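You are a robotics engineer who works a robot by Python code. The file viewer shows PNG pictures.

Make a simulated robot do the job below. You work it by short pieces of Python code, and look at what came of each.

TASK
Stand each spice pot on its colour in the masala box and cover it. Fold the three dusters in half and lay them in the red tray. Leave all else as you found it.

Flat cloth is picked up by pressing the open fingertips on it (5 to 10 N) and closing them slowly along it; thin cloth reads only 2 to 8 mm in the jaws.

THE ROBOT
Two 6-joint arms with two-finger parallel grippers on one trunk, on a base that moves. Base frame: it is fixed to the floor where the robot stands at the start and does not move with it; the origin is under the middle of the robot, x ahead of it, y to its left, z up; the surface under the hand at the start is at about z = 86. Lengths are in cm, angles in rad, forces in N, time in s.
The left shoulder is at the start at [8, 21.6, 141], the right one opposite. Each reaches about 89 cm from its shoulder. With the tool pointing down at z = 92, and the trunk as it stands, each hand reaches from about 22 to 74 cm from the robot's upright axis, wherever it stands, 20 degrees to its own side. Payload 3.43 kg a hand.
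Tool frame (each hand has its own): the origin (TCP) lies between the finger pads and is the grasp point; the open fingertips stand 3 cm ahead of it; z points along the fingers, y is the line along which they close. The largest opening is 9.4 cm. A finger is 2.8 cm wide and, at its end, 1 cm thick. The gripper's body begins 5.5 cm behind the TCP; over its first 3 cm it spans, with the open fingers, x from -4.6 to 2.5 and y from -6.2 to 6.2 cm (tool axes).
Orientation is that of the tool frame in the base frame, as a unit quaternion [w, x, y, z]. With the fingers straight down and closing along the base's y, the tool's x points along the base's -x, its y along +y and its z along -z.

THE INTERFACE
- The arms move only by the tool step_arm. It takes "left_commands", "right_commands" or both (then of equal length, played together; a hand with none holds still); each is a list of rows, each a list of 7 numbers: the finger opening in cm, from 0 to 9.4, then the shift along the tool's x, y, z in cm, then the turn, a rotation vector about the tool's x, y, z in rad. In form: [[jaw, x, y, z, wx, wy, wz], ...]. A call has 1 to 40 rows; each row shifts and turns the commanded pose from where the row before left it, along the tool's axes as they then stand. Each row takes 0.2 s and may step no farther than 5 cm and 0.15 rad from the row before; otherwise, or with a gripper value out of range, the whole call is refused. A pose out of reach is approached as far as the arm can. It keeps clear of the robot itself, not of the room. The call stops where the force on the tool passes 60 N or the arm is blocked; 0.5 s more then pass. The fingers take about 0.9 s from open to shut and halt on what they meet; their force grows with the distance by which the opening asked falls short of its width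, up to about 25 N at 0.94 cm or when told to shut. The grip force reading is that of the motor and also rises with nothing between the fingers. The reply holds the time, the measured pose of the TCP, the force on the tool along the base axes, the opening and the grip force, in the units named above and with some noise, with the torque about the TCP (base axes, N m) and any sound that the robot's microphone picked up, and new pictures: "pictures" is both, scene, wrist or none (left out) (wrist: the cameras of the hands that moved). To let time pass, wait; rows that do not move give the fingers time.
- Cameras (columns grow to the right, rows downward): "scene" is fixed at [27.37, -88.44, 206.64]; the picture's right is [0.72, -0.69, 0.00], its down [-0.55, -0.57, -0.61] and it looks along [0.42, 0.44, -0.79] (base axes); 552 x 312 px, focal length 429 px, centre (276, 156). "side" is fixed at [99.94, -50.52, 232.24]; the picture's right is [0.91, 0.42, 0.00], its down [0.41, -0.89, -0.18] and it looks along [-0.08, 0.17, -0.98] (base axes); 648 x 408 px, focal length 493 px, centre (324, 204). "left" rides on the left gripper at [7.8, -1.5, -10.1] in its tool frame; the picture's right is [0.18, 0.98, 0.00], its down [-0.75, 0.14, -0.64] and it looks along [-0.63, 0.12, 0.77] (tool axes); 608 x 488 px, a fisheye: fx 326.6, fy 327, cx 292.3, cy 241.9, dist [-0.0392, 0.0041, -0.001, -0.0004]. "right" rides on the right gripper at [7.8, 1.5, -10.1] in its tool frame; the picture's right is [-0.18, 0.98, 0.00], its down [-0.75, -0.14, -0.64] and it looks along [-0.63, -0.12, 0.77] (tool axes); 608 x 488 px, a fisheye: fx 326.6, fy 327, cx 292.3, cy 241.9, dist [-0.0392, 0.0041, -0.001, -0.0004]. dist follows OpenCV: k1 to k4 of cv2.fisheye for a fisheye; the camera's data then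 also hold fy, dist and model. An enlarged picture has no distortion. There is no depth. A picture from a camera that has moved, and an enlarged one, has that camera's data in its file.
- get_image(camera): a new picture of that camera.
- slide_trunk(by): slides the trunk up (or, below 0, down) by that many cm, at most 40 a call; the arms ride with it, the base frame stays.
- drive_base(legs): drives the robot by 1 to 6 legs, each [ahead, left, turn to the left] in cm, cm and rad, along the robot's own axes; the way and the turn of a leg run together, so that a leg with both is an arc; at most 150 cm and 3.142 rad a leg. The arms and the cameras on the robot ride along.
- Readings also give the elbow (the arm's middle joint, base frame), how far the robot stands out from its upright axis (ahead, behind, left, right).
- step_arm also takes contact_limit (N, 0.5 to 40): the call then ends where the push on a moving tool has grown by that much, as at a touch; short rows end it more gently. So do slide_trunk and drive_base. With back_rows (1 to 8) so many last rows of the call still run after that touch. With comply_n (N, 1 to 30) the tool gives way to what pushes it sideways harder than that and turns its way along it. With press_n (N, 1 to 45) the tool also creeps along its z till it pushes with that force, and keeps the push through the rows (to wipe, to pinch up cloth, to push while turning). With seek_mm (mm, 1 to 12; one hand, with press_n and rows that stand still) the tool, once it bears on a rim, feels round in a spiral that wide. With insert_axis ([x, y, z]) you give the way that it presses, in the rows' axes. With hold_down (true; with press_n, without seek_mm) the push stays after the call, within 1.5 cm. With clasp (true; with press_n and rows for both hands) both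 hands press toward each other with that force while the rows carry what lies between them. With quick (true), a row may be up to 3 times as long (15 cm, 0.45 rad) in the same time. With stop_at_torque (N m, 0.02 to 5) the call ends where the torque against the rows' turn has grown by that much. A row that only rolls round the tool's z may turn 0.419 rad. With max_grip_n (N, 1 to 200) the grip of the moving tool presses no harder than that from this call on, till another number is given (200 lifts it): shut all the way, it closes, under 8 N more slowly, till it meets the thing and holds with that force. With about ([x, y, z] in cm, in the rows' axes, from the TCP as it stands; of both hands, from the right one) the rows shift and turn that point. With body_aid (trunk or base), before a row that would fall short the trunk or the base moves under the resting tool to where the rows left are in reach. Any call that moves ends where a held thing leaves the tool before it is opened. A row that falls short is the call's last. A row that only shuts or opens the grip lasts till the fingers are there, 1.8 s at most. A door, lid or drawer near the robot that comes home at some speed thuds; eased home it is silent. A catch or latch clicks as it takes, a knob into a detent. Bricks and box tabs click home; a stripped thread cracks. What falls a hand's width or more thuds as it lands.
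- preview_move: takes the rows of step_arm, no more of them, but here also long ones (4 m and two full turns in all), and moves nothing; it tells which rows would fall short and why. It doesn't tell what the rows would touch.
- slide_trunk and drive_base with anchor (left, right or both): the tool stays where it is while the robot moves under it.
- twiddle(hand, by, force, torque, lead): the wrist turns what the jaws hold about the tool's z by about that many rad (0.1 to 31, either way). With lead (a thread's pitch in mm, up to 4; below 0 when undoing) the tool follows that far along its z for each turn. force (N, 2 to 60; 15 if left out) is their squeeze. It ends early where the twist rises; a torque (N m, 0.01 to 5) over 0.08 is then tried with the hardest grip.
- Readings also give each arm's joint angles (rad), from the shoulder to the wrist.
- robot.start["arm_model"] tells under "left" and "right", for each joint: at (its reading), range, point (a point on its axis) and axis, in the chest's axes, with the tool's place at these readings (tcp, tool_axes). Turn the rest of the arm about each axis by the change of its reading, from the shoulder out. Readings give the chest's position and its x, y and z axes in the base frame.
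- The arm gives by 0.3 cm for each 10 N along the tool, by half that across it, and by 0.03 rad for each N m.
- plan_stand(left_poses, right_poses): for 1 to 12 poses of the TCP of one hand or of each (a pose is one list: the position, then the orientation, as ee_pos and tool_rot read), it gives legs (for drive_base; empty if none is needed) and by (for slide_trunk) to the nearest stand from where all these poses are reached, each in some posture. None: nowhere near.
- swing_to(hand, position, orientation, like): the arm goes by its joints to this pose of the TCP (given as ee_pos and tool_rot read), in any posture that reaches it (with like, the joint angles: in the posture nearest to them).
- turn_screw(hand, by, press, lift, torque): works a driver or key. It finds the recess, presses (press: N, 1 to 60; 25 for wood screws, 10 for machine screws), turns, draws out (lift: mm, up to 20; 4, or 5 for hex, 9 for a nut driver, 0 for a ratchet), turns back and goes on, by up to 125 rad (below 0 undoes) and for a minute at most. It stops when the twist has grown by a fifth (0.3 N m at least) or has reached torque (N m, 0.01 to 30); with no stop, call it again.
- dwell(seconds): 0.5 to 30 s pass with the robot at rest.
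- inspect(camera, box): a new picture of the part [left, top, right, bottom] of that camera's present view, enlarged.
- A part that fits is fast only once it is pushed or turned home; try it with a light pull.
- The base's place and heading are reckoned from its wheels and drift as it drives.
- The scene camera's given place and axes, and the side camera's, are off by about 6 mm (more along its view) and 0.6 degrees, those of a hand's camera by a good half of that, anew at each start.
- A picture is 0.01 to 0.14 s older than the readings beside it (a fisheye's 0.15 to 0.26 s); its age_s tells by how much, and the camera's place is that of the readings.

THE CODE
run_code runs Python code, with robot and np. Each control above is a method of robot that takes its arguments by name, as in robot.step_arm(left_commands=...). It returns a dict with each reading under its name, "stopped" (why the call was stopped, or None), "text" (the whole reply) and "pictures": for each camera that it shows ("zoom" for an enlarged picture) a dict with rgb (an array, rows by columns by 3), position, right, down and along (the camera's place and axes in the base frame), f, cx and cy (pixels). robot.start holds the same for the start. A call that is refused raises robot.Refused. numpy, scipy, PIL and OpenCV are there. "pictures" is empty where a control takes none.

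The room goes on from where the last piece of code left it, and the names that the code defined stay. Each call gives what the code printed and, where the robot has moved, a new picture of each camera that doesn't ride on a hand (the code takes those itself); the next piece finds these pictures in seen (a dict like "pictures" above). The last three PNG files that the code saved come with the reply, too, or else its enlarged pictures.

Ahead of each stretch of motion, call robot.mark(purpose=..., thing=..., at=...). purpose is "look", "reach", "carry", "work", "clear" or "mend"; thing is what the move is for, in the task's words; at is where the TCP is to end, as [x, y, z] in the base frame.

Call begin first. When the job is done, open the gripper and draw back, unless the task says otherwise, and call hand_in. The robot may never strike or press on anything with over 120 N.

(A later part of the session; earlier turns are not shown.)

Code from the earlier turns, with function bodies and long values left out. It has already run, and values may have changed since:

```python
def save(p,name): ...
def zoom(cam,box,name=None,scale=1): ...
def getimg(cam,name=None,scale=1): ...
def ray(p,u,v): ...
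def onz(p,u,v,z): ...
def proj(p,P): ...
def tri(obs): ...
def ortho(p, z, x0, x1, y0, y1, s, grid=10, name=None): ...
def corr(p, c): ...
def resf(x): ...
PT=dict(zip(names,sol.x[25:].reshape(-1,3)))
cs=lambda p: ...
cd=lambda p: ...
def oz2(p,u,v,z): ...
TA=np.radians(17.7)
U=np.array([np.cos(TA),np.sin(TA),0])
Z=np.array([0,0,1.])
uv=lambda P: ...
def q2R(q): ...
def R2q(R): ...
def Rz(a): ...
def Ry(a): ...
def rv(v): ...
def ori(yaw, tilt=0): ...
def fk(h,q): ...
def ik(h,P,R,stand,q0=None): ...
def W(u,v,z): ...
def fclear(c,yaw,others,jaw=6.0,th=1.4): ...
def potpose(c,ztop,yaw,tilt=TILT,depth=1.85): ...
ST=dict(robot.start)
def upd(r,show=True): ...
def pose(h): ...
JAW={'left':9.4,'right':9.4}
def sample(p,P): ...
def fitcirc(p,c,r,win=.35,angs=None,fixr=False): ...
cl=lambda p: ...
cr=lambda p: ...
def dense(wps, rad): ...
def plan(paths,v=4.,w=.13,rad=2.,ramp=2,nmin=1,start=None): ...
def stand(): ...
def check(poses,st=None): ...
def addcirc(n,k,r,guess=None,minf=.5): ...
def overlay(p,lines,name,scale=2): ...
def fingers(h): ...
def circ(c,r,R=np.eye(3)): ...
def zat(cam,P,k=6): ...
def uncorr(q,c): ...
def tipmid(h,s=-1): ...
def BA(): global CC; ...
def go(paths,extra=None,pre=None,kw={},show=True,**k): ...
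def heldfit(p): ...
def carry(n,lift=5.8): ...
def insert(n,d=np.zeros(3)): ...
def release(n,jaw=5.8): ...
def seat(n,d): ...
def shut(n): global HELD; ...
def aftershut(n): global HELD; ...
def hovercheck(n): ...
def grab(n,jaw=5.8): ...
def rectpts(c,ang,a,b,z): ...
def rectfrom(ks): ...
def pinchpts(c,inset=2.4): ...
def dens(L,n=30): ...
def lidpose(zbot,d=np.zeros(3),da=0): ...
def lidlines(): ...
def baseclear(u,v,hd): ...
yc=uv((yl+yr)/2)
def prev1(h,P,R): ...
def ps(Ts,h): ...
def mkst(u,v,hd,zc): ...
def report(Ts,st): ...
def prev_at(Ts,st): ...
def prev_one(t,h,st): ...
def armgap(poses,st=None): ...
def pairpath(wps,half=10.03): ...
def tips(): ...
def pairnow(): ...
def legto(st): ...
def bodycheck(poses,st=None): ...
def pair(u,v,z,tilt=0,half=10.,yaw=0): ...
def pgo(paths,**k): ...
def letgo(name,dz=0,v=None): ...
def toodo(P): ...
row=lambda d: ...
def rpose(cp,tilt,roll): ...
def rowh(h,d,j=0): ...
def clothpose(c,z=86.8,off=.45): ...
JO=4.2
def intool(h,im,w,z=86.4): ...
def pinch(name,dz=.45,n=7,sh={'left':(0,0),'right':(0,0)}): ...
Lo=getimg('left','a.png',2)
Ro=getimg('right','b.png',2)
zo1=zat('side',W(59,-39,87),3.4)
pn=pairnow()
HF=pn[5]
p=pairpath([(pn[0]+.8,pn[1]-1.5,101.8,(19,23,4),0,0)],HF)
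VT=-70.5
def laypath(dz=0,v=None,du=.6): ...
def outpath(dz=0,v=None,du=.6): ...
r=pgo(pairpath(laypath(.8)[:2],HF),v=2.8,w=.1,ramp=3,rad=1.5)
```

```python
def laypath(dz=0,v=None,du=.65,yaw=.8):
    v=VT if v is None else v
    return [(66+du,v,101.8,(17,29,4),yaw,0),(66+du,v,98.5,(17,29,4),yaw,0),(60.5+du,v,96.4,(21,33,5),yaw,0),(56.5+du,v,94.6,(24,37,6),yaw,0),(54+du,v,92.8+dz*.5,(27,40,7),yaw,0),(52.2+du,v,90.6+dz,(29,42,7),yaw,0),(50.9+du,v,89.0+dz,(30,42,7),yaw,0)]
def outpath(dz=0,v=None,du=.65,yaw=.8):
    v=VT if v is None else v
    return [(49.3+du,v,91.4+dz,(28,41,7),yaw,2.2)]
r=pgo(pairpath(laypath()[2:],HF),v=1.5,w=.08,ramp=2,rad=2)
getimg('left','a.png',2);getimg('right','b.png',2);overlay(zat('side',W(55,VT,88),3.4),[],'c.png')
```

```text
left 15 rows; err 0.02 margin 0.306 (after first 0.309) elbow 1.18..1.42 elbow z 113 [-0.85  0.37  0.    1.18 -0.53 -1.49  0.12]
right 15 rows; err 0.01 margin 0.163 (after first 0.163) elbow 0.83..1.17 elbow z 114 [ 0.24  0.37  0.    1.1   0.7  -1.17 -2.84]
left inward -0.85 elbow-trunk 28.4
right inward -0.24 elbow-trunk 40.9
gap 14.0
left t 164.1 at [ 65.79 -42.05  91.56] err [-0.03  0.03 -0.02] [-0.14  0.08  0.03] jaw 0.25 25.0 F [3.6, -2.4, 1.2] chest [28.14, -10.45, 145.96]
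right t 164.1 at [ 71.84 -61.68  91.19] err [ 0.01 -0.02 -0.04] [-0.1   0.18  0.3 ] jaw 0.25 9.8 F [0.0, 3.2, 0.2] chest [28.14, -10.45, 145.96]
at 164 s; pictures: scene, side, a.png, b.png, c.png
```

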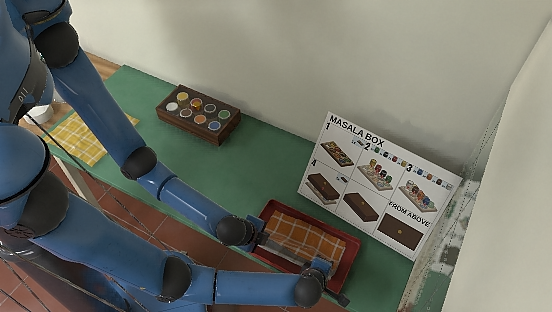

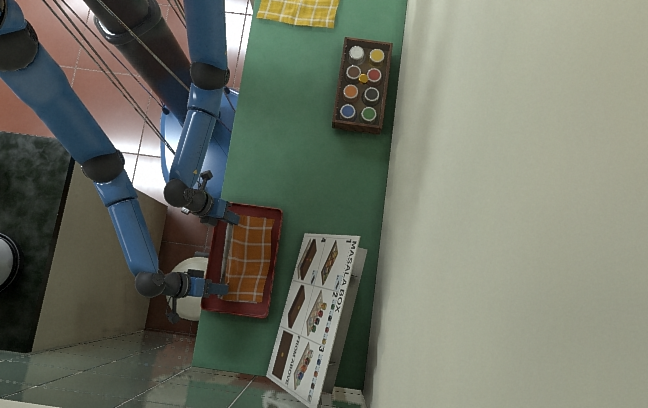

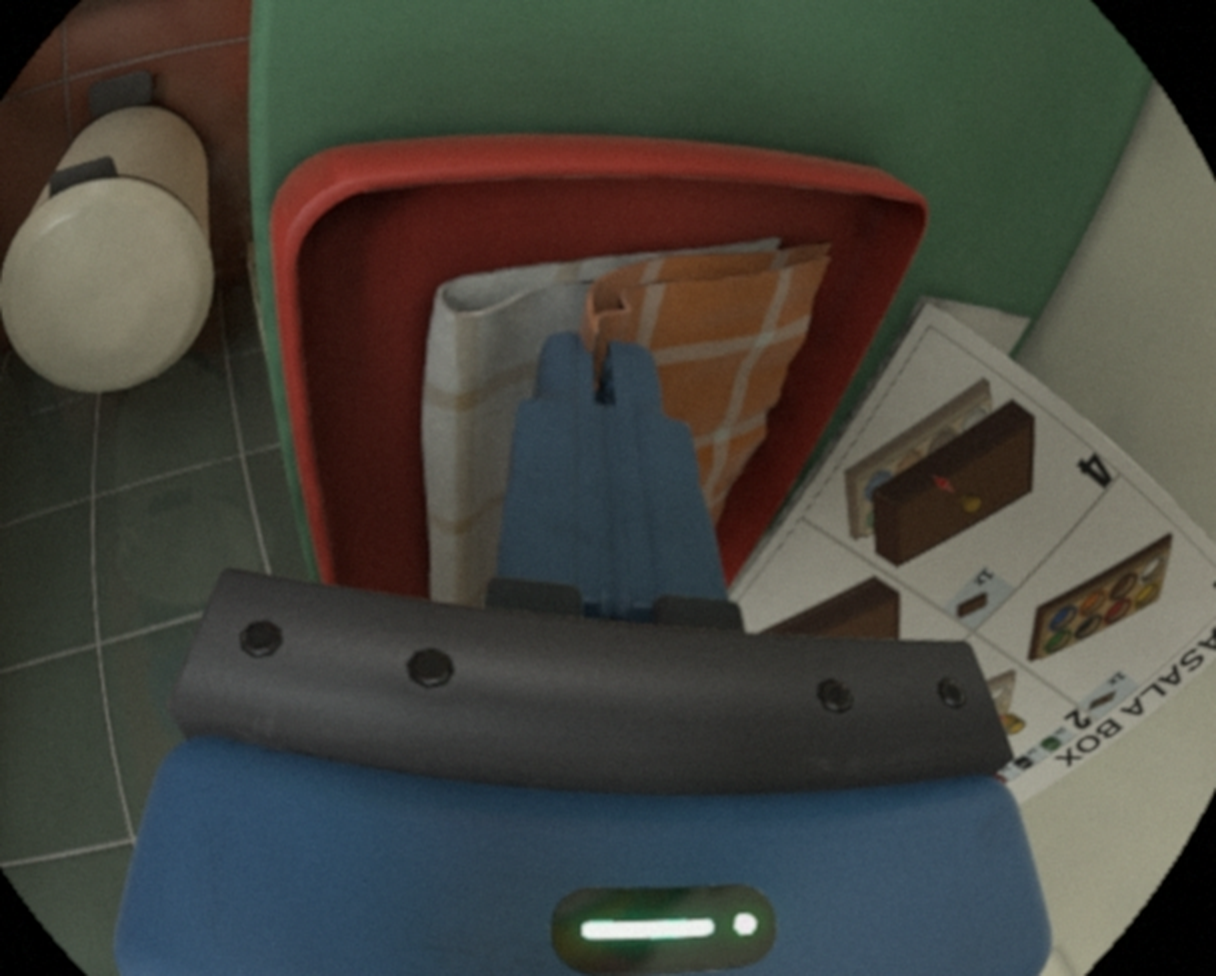

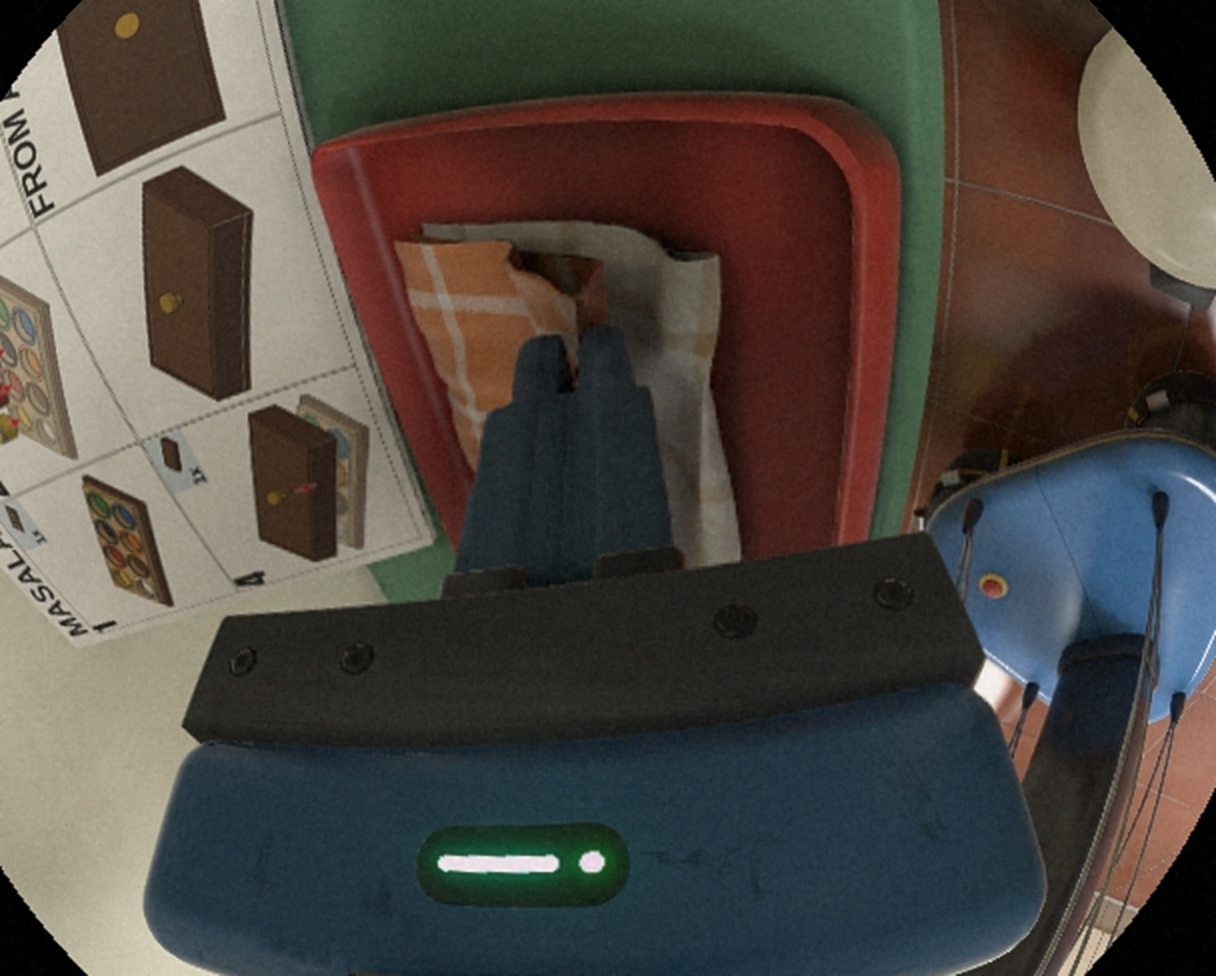

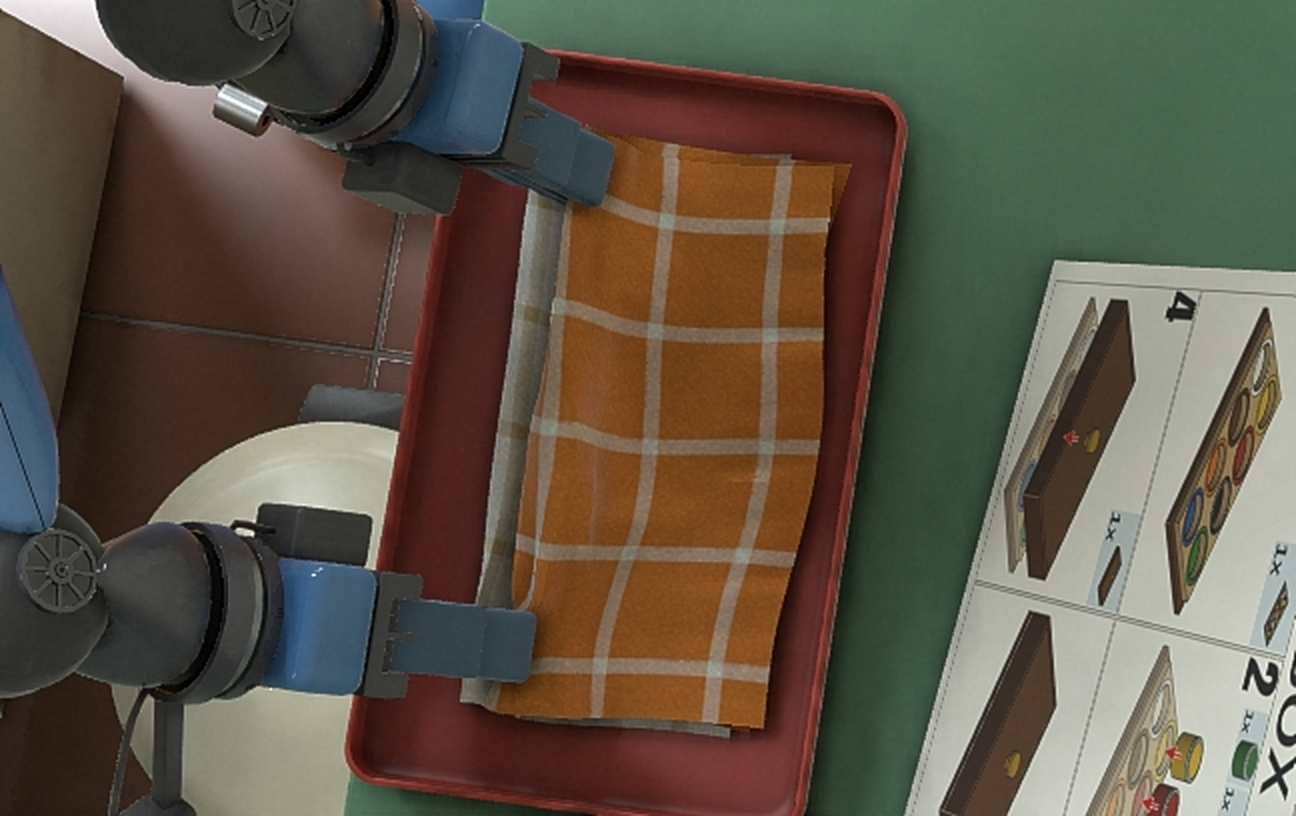

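```python
p=pairpath(outpath()+[(51,VT+6,94.5,(20,30,6),-4,JO),(58,-44,95,(8,8,0),-35,JO)],HF)
rows,poses=plan(p);check(poses);bodycheck(poses);print(armgap(poses));assert armgap(poses).min()>=14
robot.mark(purpose='clear',thing='orange duster',at=p['right'][-1][0].tolist())
JAW.update(left=2.2,right=2.2)
r=go(p,pre=[2.2],v=3.4,rad=[1,5],ramp=3)
overlay(zat('side',W(55,VT,88),3.4),[],'a.png')
assert not r['stopped']
STY=mkst(21,-9,13,146)
report([pair(yc[0],yc[1],86.3),pair(yc[0],yc[1],92,0),pair(yc[0]+.5,yc[1]-2,101.8,(19,23,4),yaw=8)],STY)
leg=legto(STY)
robot.mark(purpose='reach',thing='yellow duster',at=clothpose('y')['right'][0].tolist())
r=upd(robot.drive_base(legs=[leg]))
s=stand();print(uv(np.array(s)),np.degrees(s[2]-TA),pairnow())
z1=zat('scene',(tips()['right']+tips()['left'])/2,3.5);z2=zat('side',tips()['right'],4)
overlay(z1,fingers('left')+fingers('right'),'b.png');overlay(z2,fingers('left')+fingers('right'),'c.png')
```

```text
left 11 rows; err 0.00 margin 0.176 (after first 0.176) elbow 1.19..2.11 elbow z 110 [-0.15 -0.15  0.    2.11 -0.05 -1.83 -1.22]
right 11 rows; err 0.01 margin 0.159 (after first 0.185) elbow 1.09..1.85 elbow z 110 [-0.53  0.1   0.    1.84 -0.04 -1.81 -1.28]
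left inward -0.86 elbow-trunk 26.0
right inward -0.25 elbow-trunk 28.6
[14. 14. 15. 17. 18. 19. 20. 20. 20. 20. 20. 20.]
left t 167.8 at [ 71.19 -14.45  98.11] err [-0.03  0.11  0.14] [ 0.05 -0.21 -0.15] jaw 4.24 0.1 F [0.9, -1.4, 1.7] chest [28.11, -10.41, 145.96]
right t 167.8 at [ 65.3  -33.79  97.98] err [ 0.06 -0.03  0.01] [-0.12 -0.19  0.  ] jaw 4.14 0.0 F [0.0, -0.2, -0.8] chest [28.11, -10.41, 145.96]
   left q0 [0.15 0.15 0.21] elb [1.61 1.77 2.23] err 0.0 marg [0.33 0.15 0.16]
   right q0 [-0.72 -0.72 -0.83] elb [1.38 1.55 1.97] err 0.01 marg [0.38 0.2  0.17]
leg [-5.56  8.66] 1.0570955511659346 cabinet [ 9.2 11.  12.5 13.7 14.6 15.5 16.  16.2 16.1 16.1]
time_s: 171.0 | left_ee_pos: [49.3, 32.55, 98.13] | left_wrist_force: [0.5, 1.8, 1.8] | left_torque: [-0.4, 0.03, -0.07] | left_grip_width: 4.24 | left_gripper_force: 0.1 | left_joint angles: [-0.152, -0.154, 0.0, 2.121, -0.056, -1.834, -1.22] | right_ee_pos: [62.6, 17.46, 97.98] | right_wrist_force: [-0.8, 0.7, -1.0] | right_torque: [0.03, -0.23, -0.11] | right_grip_width: 4.14 | right_gripper_force: 0.2 | right_joint angles: [-0.527, 0.099, 0.0, 1.841, -0.045, -1.803, -1.278] | trunk travel left (down, up): [-79.1, 4.9] | robot x, y, heading: [23.03, -1.69, 0.491] | chest position: [23.22, -1.95, 145.96]
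[21.53 -8.92] 10.738520255549188 [61.3   6.98 95.09  8.22 23.69 10.06]
at 171 s; pictures: scene, side, a.png, b.png, c.png
```

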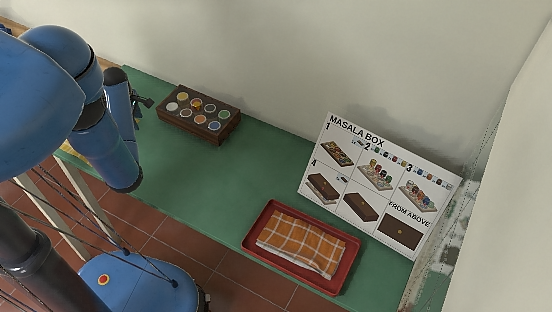

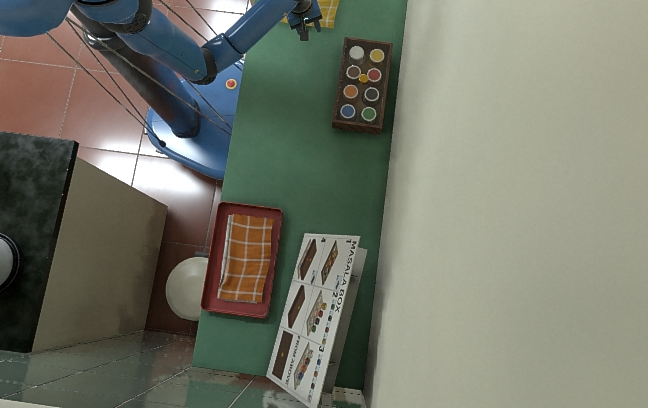

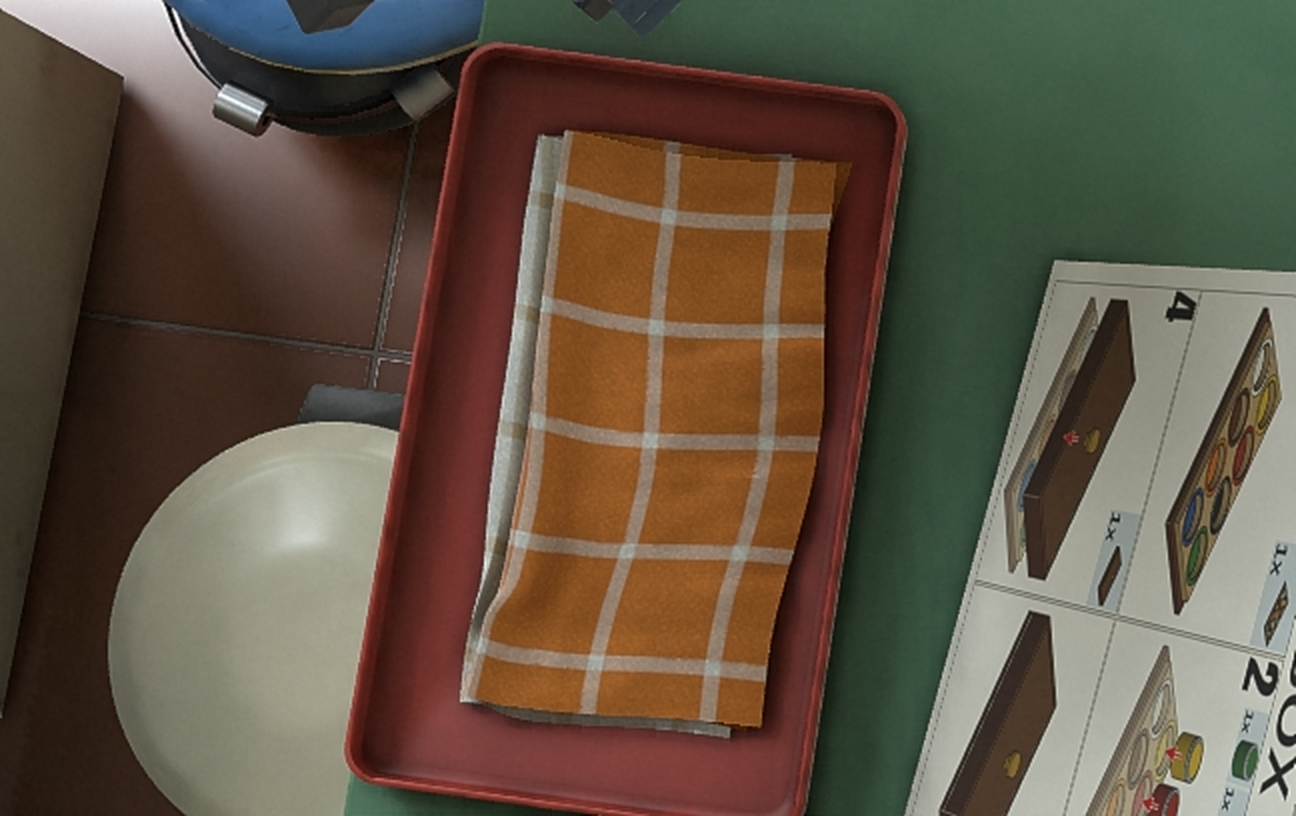

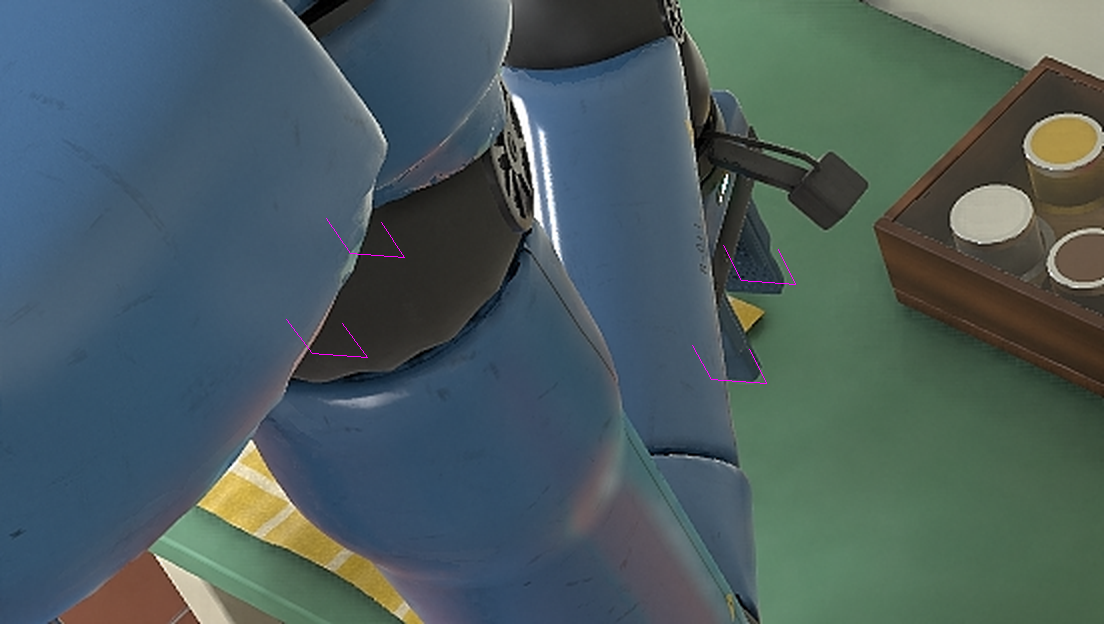

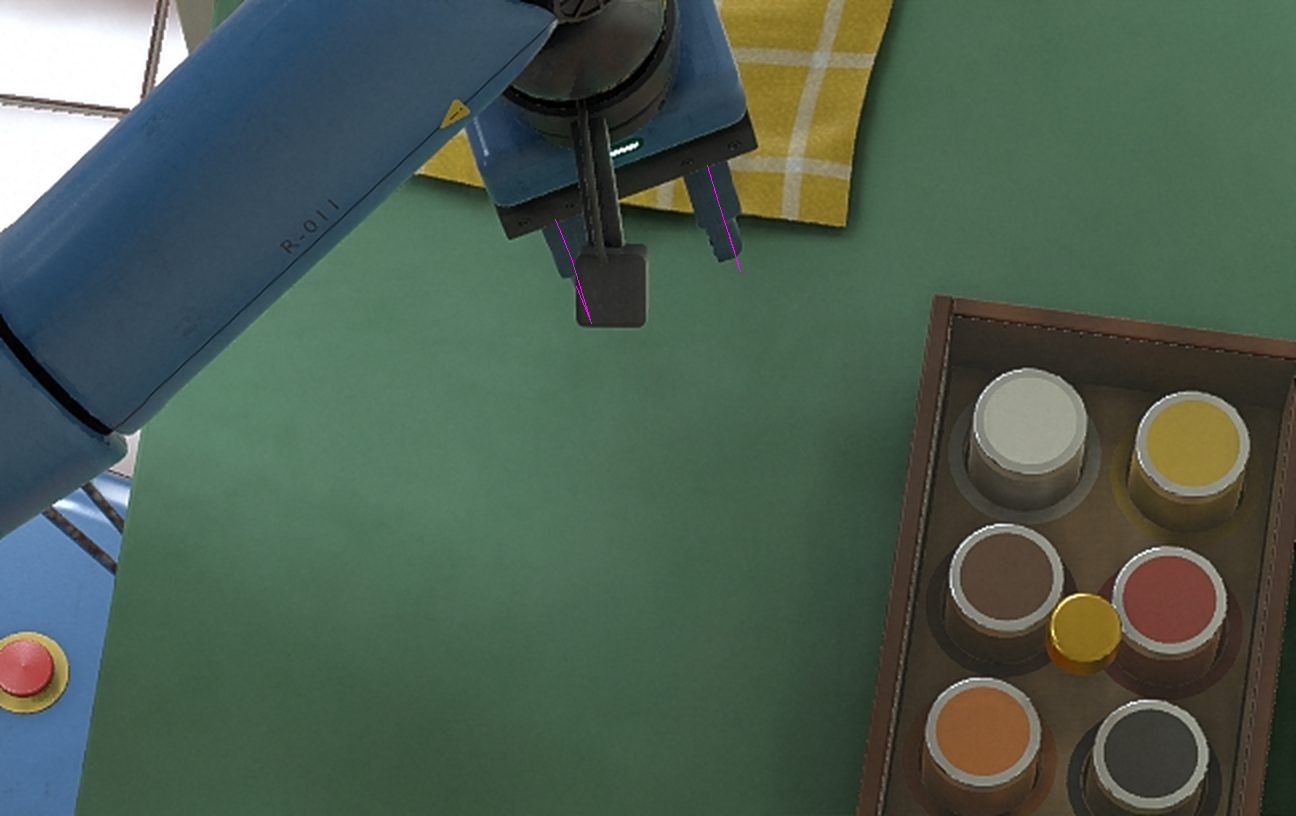

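```python
ODO=dict(c=W(21.5,-9,0),a=-.007,t=.15*U)
T=clothpose('y',87.0,.1);paths={h:[(T[h][0]+1.8*Z,T[h][1],JO),T[h]+(JO,)] for h in T}
robot.mark(purpose='reach',thing='yellow duster',at=T['right'][0].tolist())
pgo(paths,v=3,rad=1.2)
Ly=getimg('left','a.png',2);Ry_=getimg('right','b.png',2)
```

```text
left 8 rows; err 0.01 margin 0.174 (after first 0.179) elbow 1.66..2.12 elbow z 110 [ 0.19  0.04  0.    1.66 -0.   -1.7  -1.97]
right 8 rows; err 0.01 margin 0.205 (after first 0.208) elbow 1.40..1.84 elbow z 110 [-0.76  0.25  0.    1.4   0.   -1.65 -0.61]
left inward -0.15 elbow-trunk 26.0
right inward 0.53 elbow-trunk 28.2
gap 18.0
left t 173.7 at [48.61 44.52 89.97] err [-0.09  0.02 -0.03] [ 0.    0.   -0.08] jaw 4.24 0.1 F [0.5, 2.2, 1.5] chest [23.15, -1.91, 145.96]
right t 173.7 at [54.25 25.2  89.98] err [-0.11 -0.02 -0.02] [-0.07 -0.09  0.33] jaw 4.14 0.0 F [-1.5, 0.1, 0.0] chest [23.15, -1.91, 145.96]
at 174 s; pictures: scene, side, a.png, b.png
```

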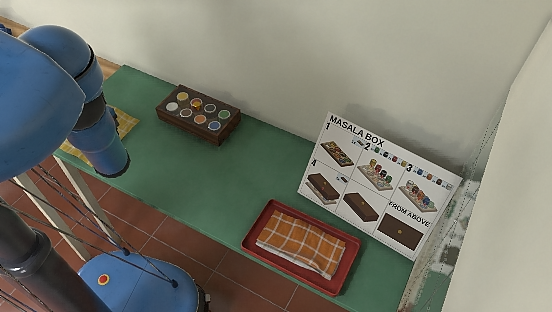

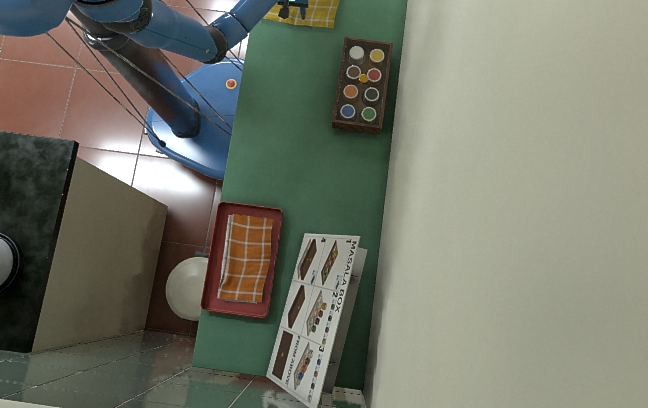

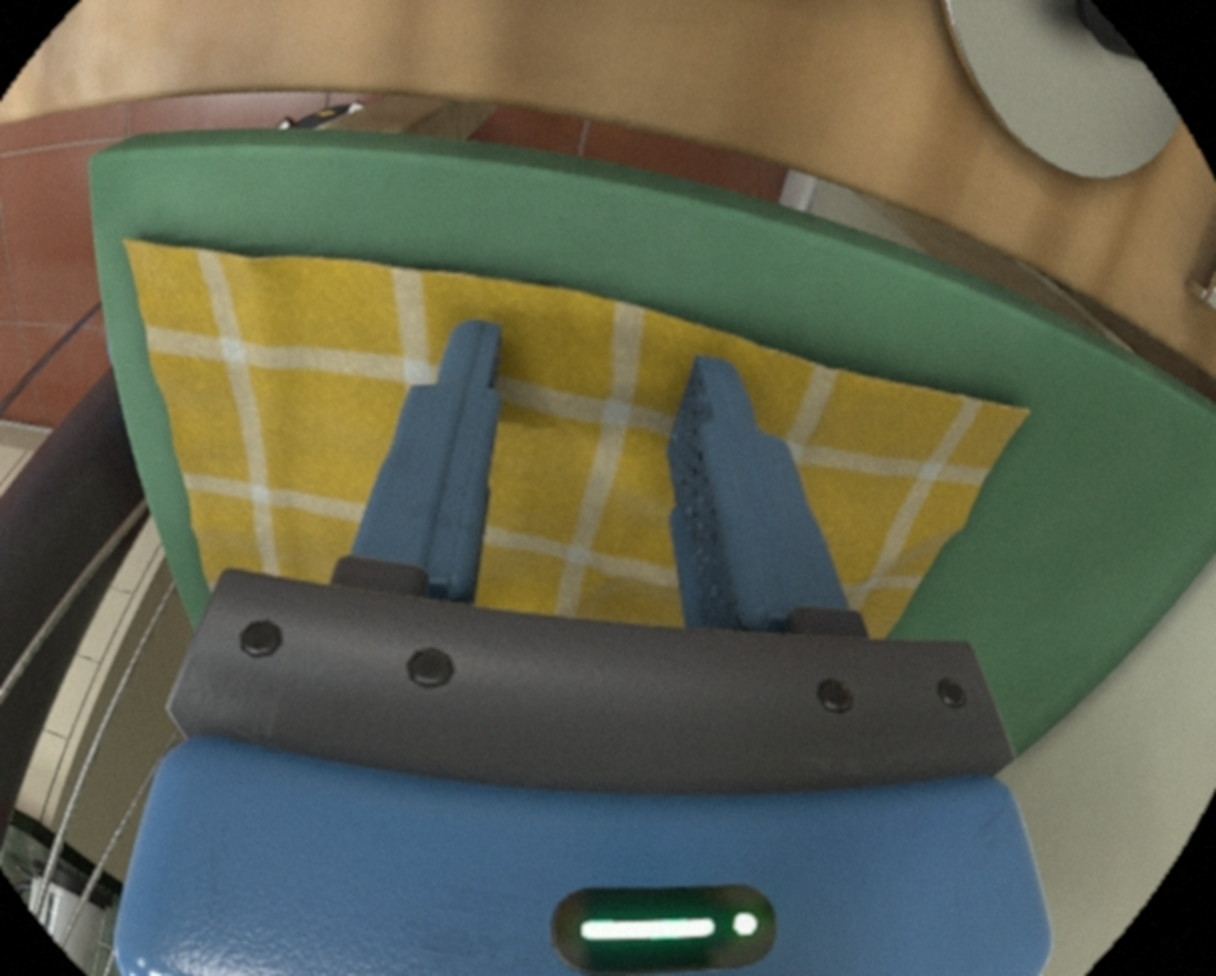

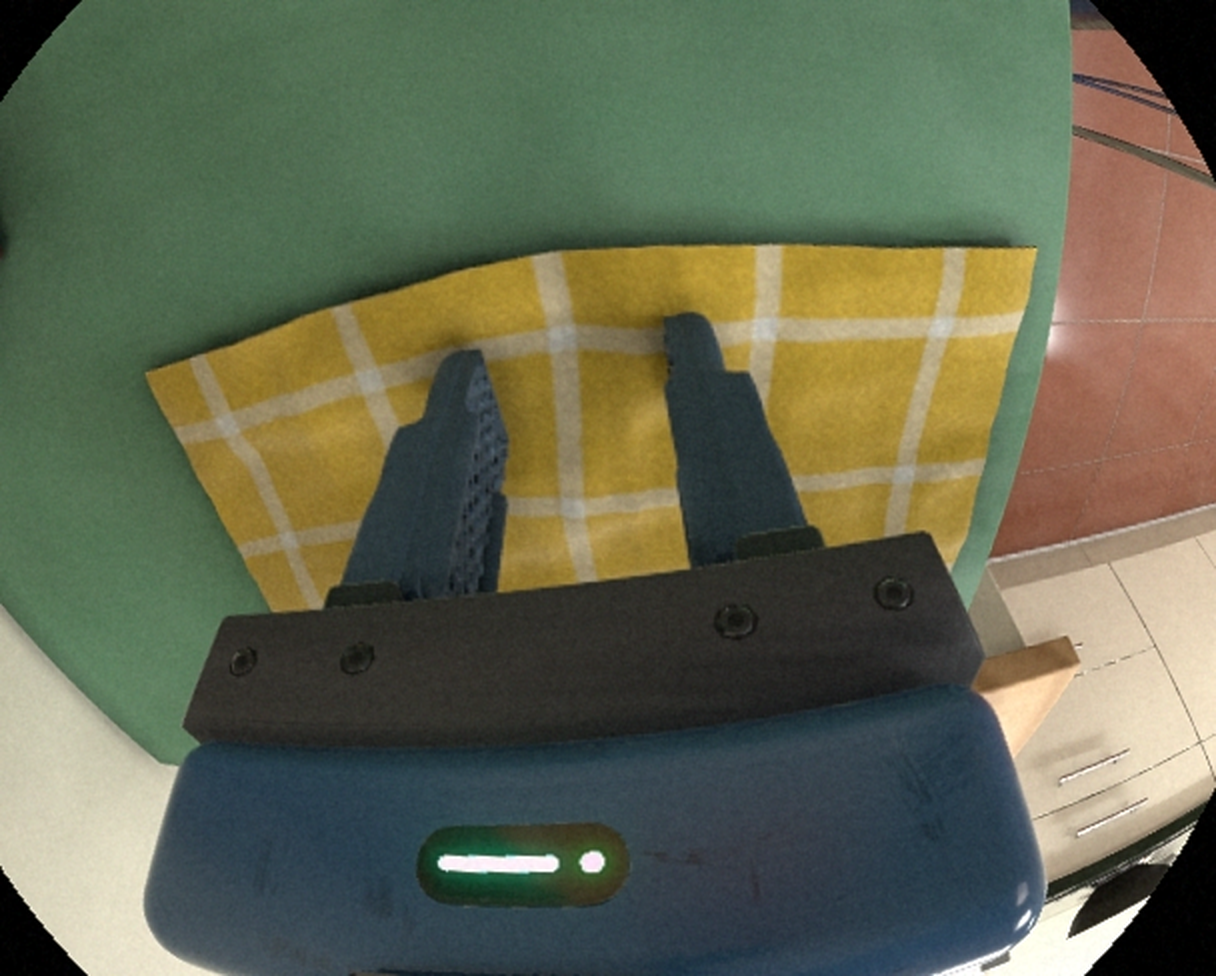

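```python
a=[intool('left',Ly,w) for w in[(123,239),(1030,409)]];b=[intool('right',Ry_,w) for w in[(145,373),(1036,248)]];print(a,b)
sh={'left':(0,float(np.mean(a,0)[1]+.15)),'right':(0,float(np.mean(b,0)[1]+.15))};print(sh)
assert max(abs(sh[h][1]) for h in sh)<.8
pinch('yellow',dz=.7,sh=sh)
Ly=getimg('left','a.png',2);Ry_=getimg('right','b.png',2)
```

```text
[array([  2.58, -12.42]), array([ 1.83, 13.03])] [array([  2.72, -12.5 ]), array([ 1.94, 12.72])]
{'left': (0, 0.4585025828997452), 'right': (0, 0.26269323404880807)}
time_s: 181.2 | left_ee_pos: [49.06, 44.57, 89.15] | left_wrist_force: [-1.9, 1.4, 7.2] | left_mean force: [-1.33, 0.77, 6.86] | left_torque: [-0.24, -0.23, 0.08] | left_grip_width: 0.25 | left_gripper_force: 25.4 | left_joint angles: [0.185, 0.054, 0.0, 1.62, -0.002, -1.67, -1.957] | right_ee_pos: [53.89, 25.14, 89.16] | right_wrist_force: [-2.6, -0.7, 7.0] | right_mean force: [-2.44, -0.83, 7.19] | right_torque: [0.19, -0.2, 0.06] | right_grip_width: 0.49 | right_gripper_force: 4.9 | right_joint angles: [-0.764, 0.248, 0.0, 1.374, 0.002, -1.618, -0.607] | left joints allow a turn about the tool's z of: [1.047, -4.887] | right joints allow a turn about the tool's z of: [3.491, -2.269] | trunk travel left (down, up): [-79.1, 4.9] | robot x, y, heading: [23.03, -1.68, 0.491] | chest position: [23.0, -2.05, 145.97]
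at 181 s; pictures: scene, side, a.png, b.png
```

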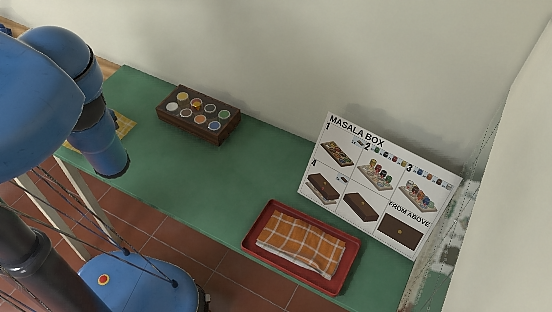

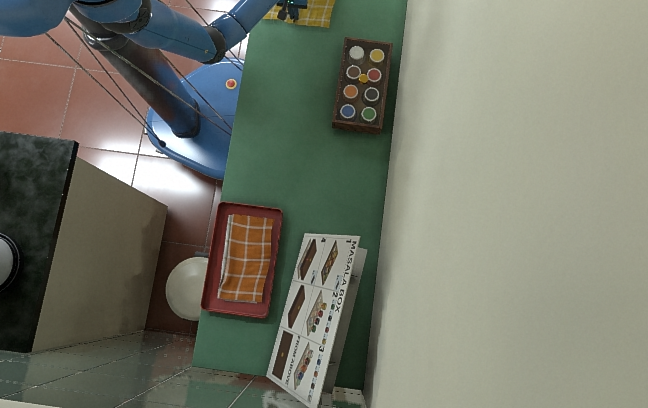

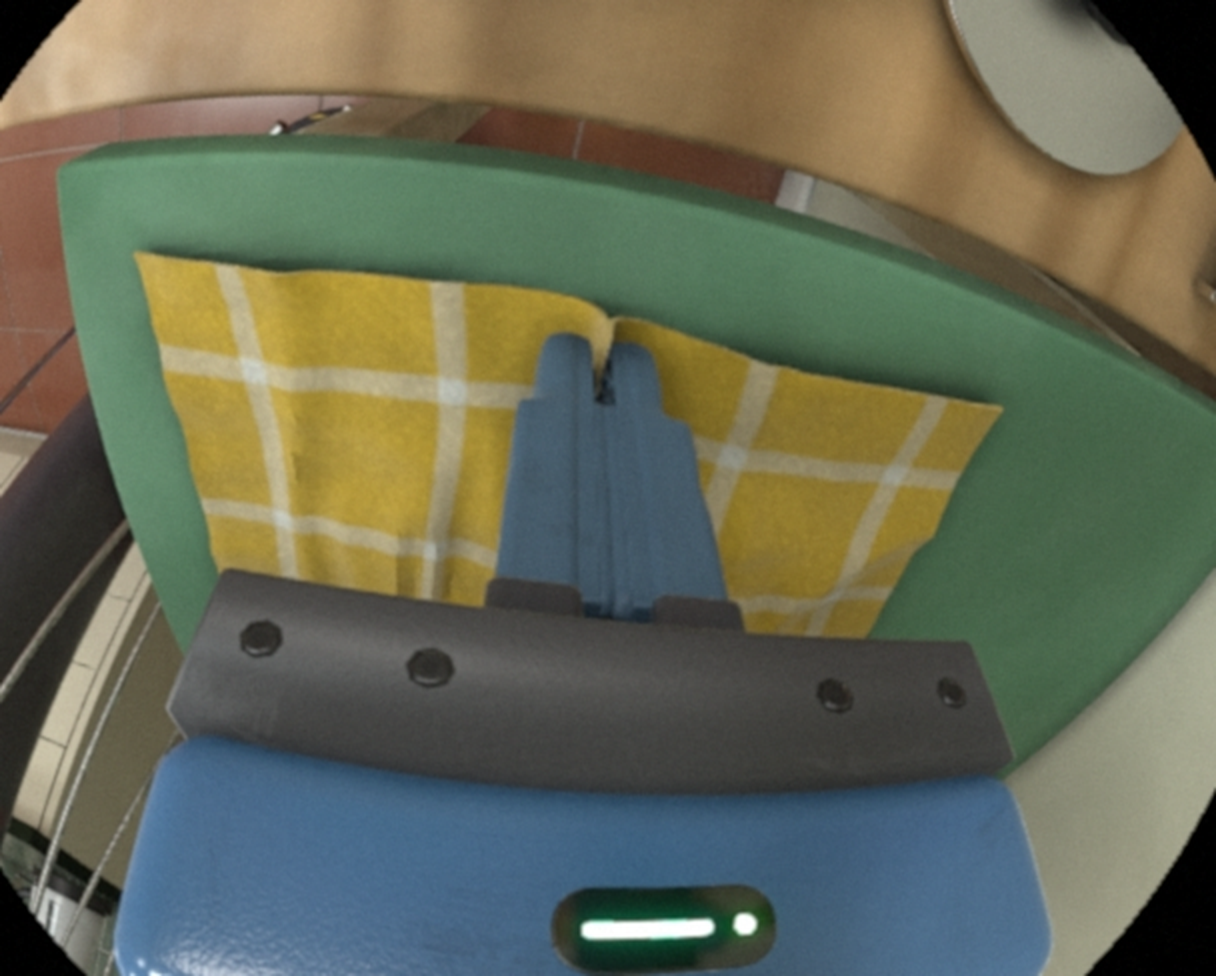

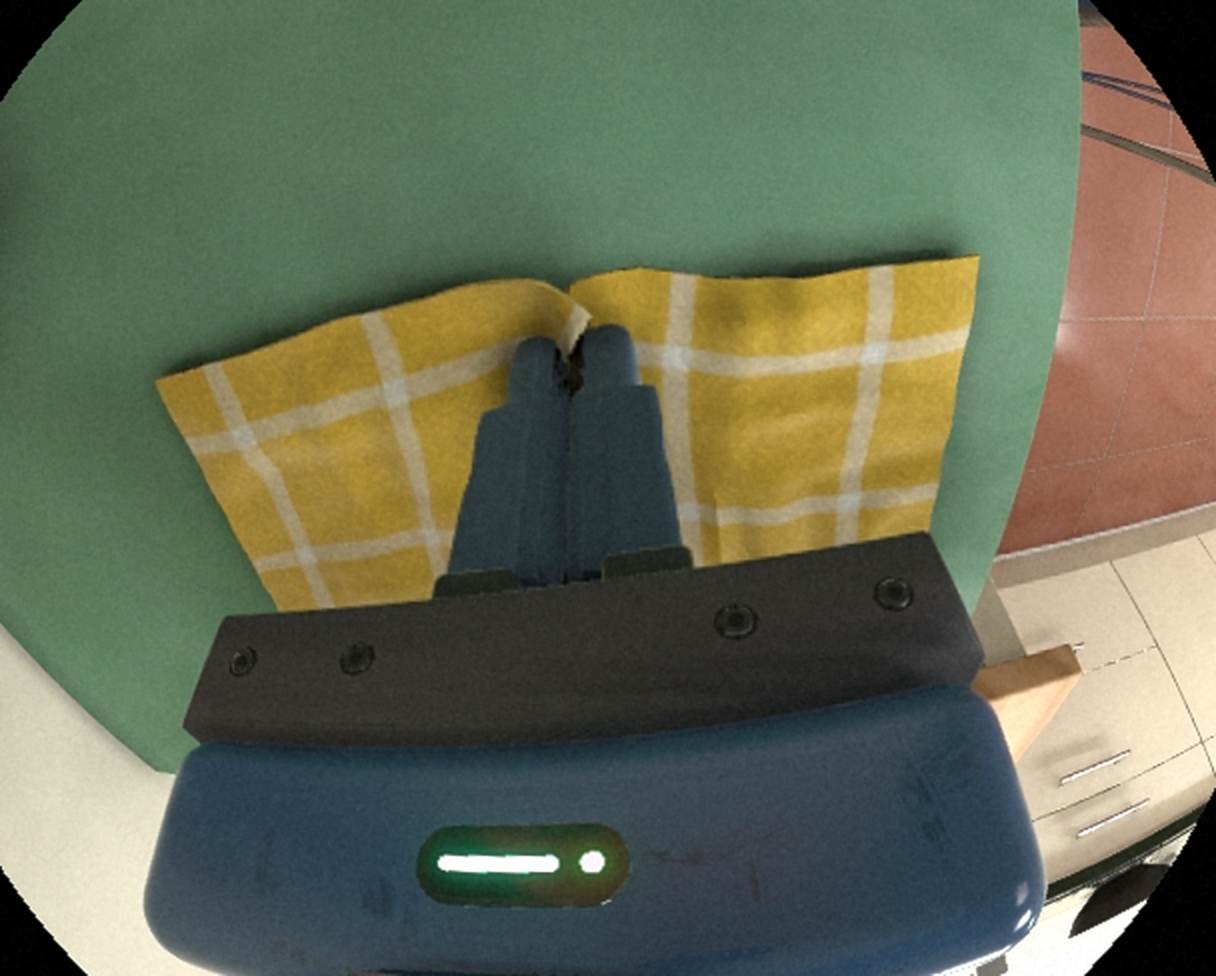

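```python
print('L',[intool('left',Ly,w) for w in[(134,253),(1003,407)]]);print('R',[intool('right',Ry_,w) for w in[(156,380),(979,255)]])
zoom('right',[235,115,335,215],'a.png',2);overlay(zat('side',tips()['right'],6),[],'b.png')
```

```text
L [array([  2.53, -11.42]), array([ 1.98, 11.14])]
R [array([  2.7 , -11.39]), array([ 2.1 , 10.22])]
at 181 s; pictures: a.png, b.png
```

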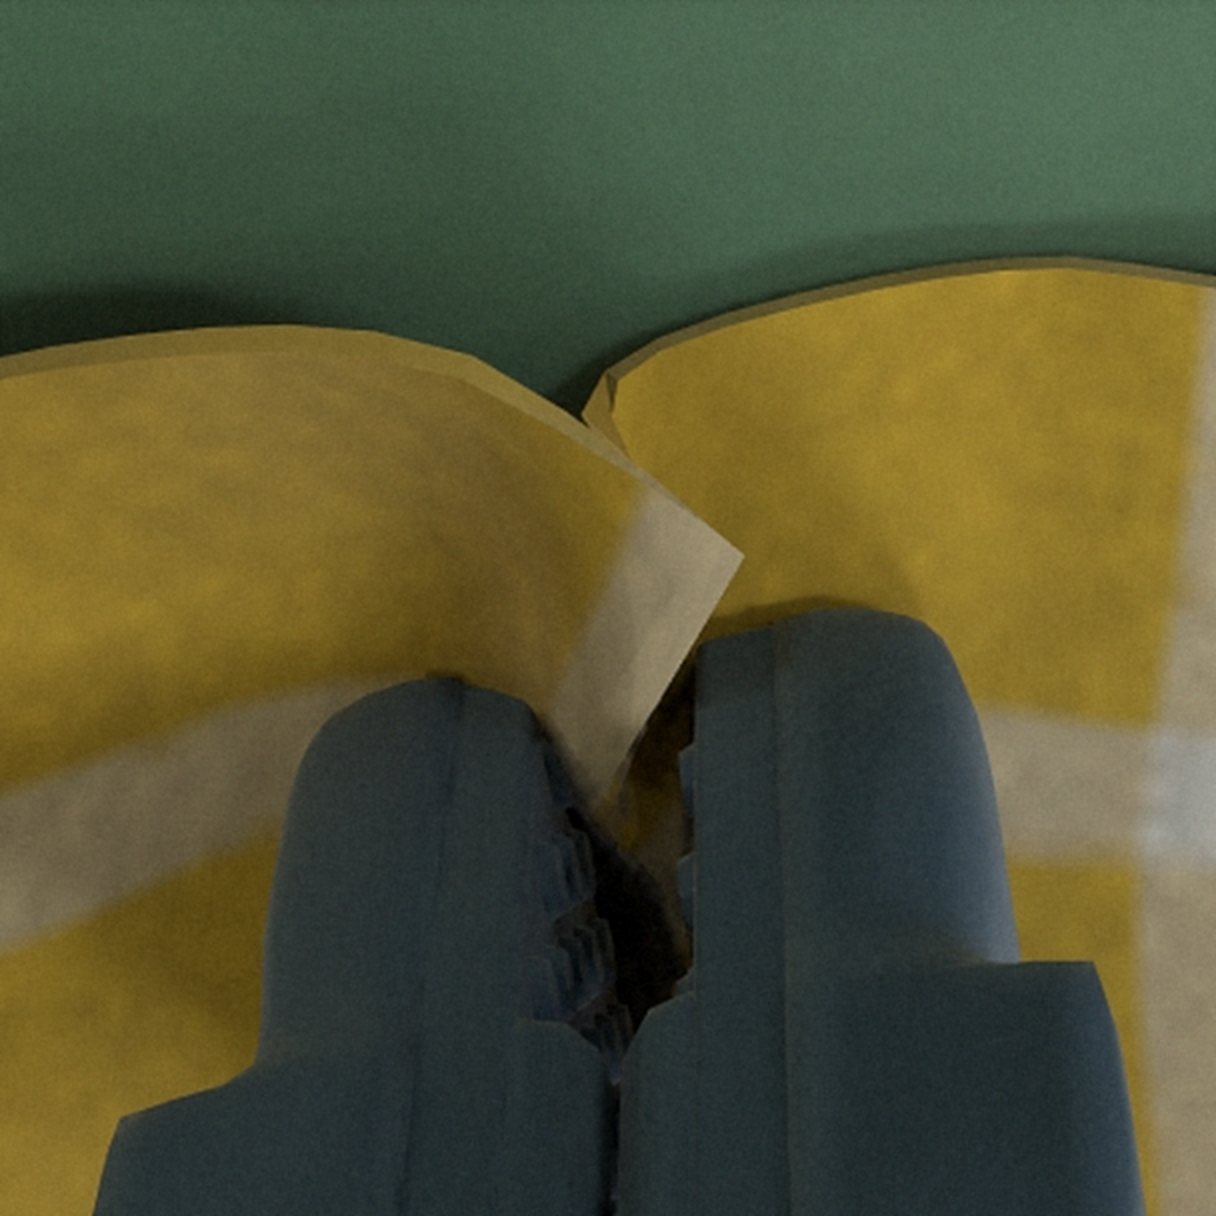

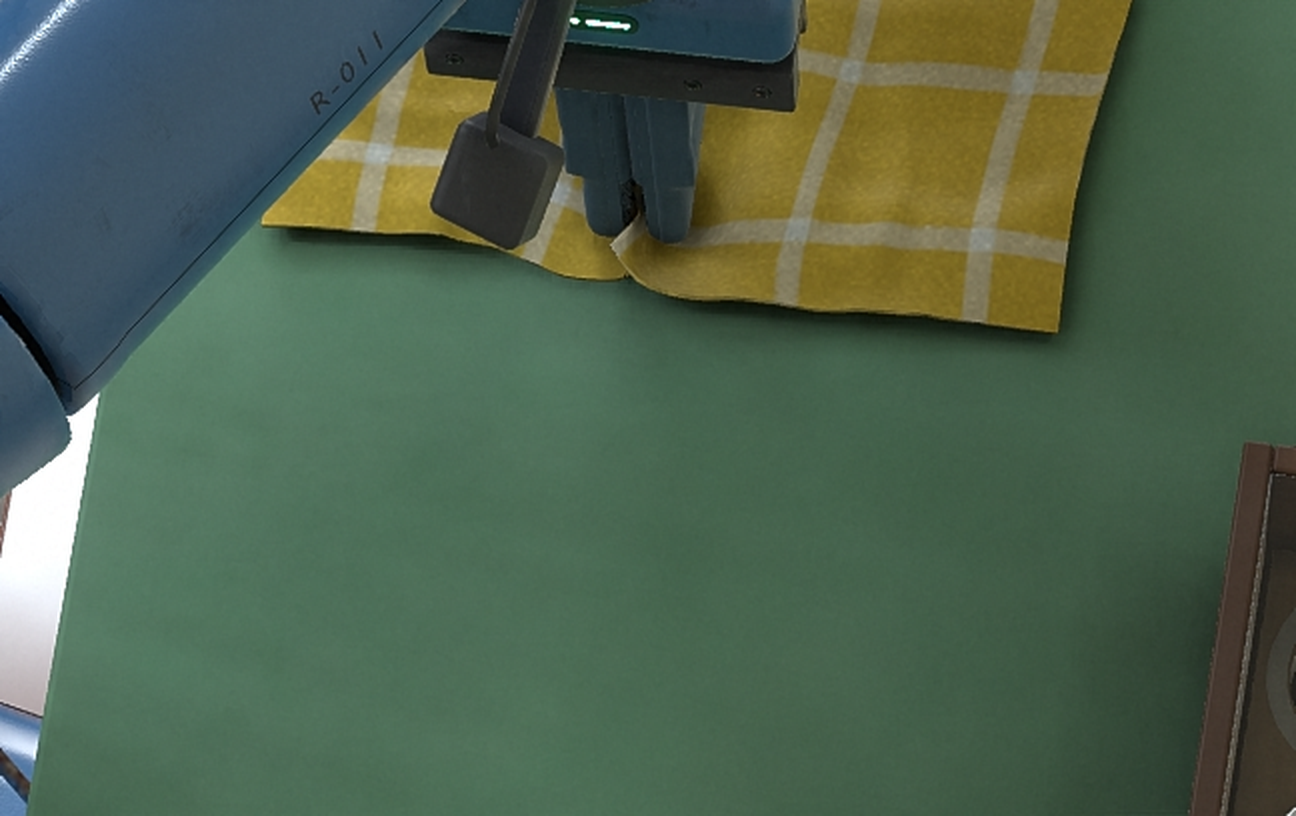

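```python
pn=pairnow();print(pn);HF=pn[5]
p=pairpath([(pn[0],pn[1]-.5,100.5,(16,18,3),pn[4]+1,0),(58.5,8,102,(20,24,4),22,0)],HF)
robot.mark(purpose='work',thing='yellow duster',at=p['right'][-1][0].tolist())
r=pgo(p,v=2.0,w=.08,rad=3)
getimg('left','a.png',2);getimg('right','b.png',2)
```

```text
[59.64 17.56 86.16  0.23 -3.75 10.01]
left 15 rows; err 0.02 margin 0.133 (after first 0.133) elbow 1.62..2.43 elbow z 110 [-0.09 -0.3   0.    2.43 -0.03 -1.78 -1.31]
right 15 rows; err 0.01 margin 0.117 (after first 0.117) elbow 1.37..2.17 elbow z 110 [-0.68 -0.04  0.    2.17 -0.19 -1.75 -1.16]
left inward -0.09 elbow-trunk 23.8
right inward 0.68 elbow-trunk 26.2
gap 18.0
left t 184.7 at [ 46.01  32.78 104.53] err [ 0.03  0.17 -0.28] [-0.41 -0.19 -0.07] jaw 0.25 25.1 F [1.2, 2.7, 0.6] chest [23.14, -1.92, 145.96]
right t 184.7 at [ 58.76  16.98 104.39] err [ 0.01  0.05 -0.35] [-0.22 -0.12  0.05] jaw 0.25 24.9 F [-1.8, 2.3, -1.7] chest [23.14, -1.92, 145.96]
at 185 s; pictures: scene, side, a.png, b.png
```

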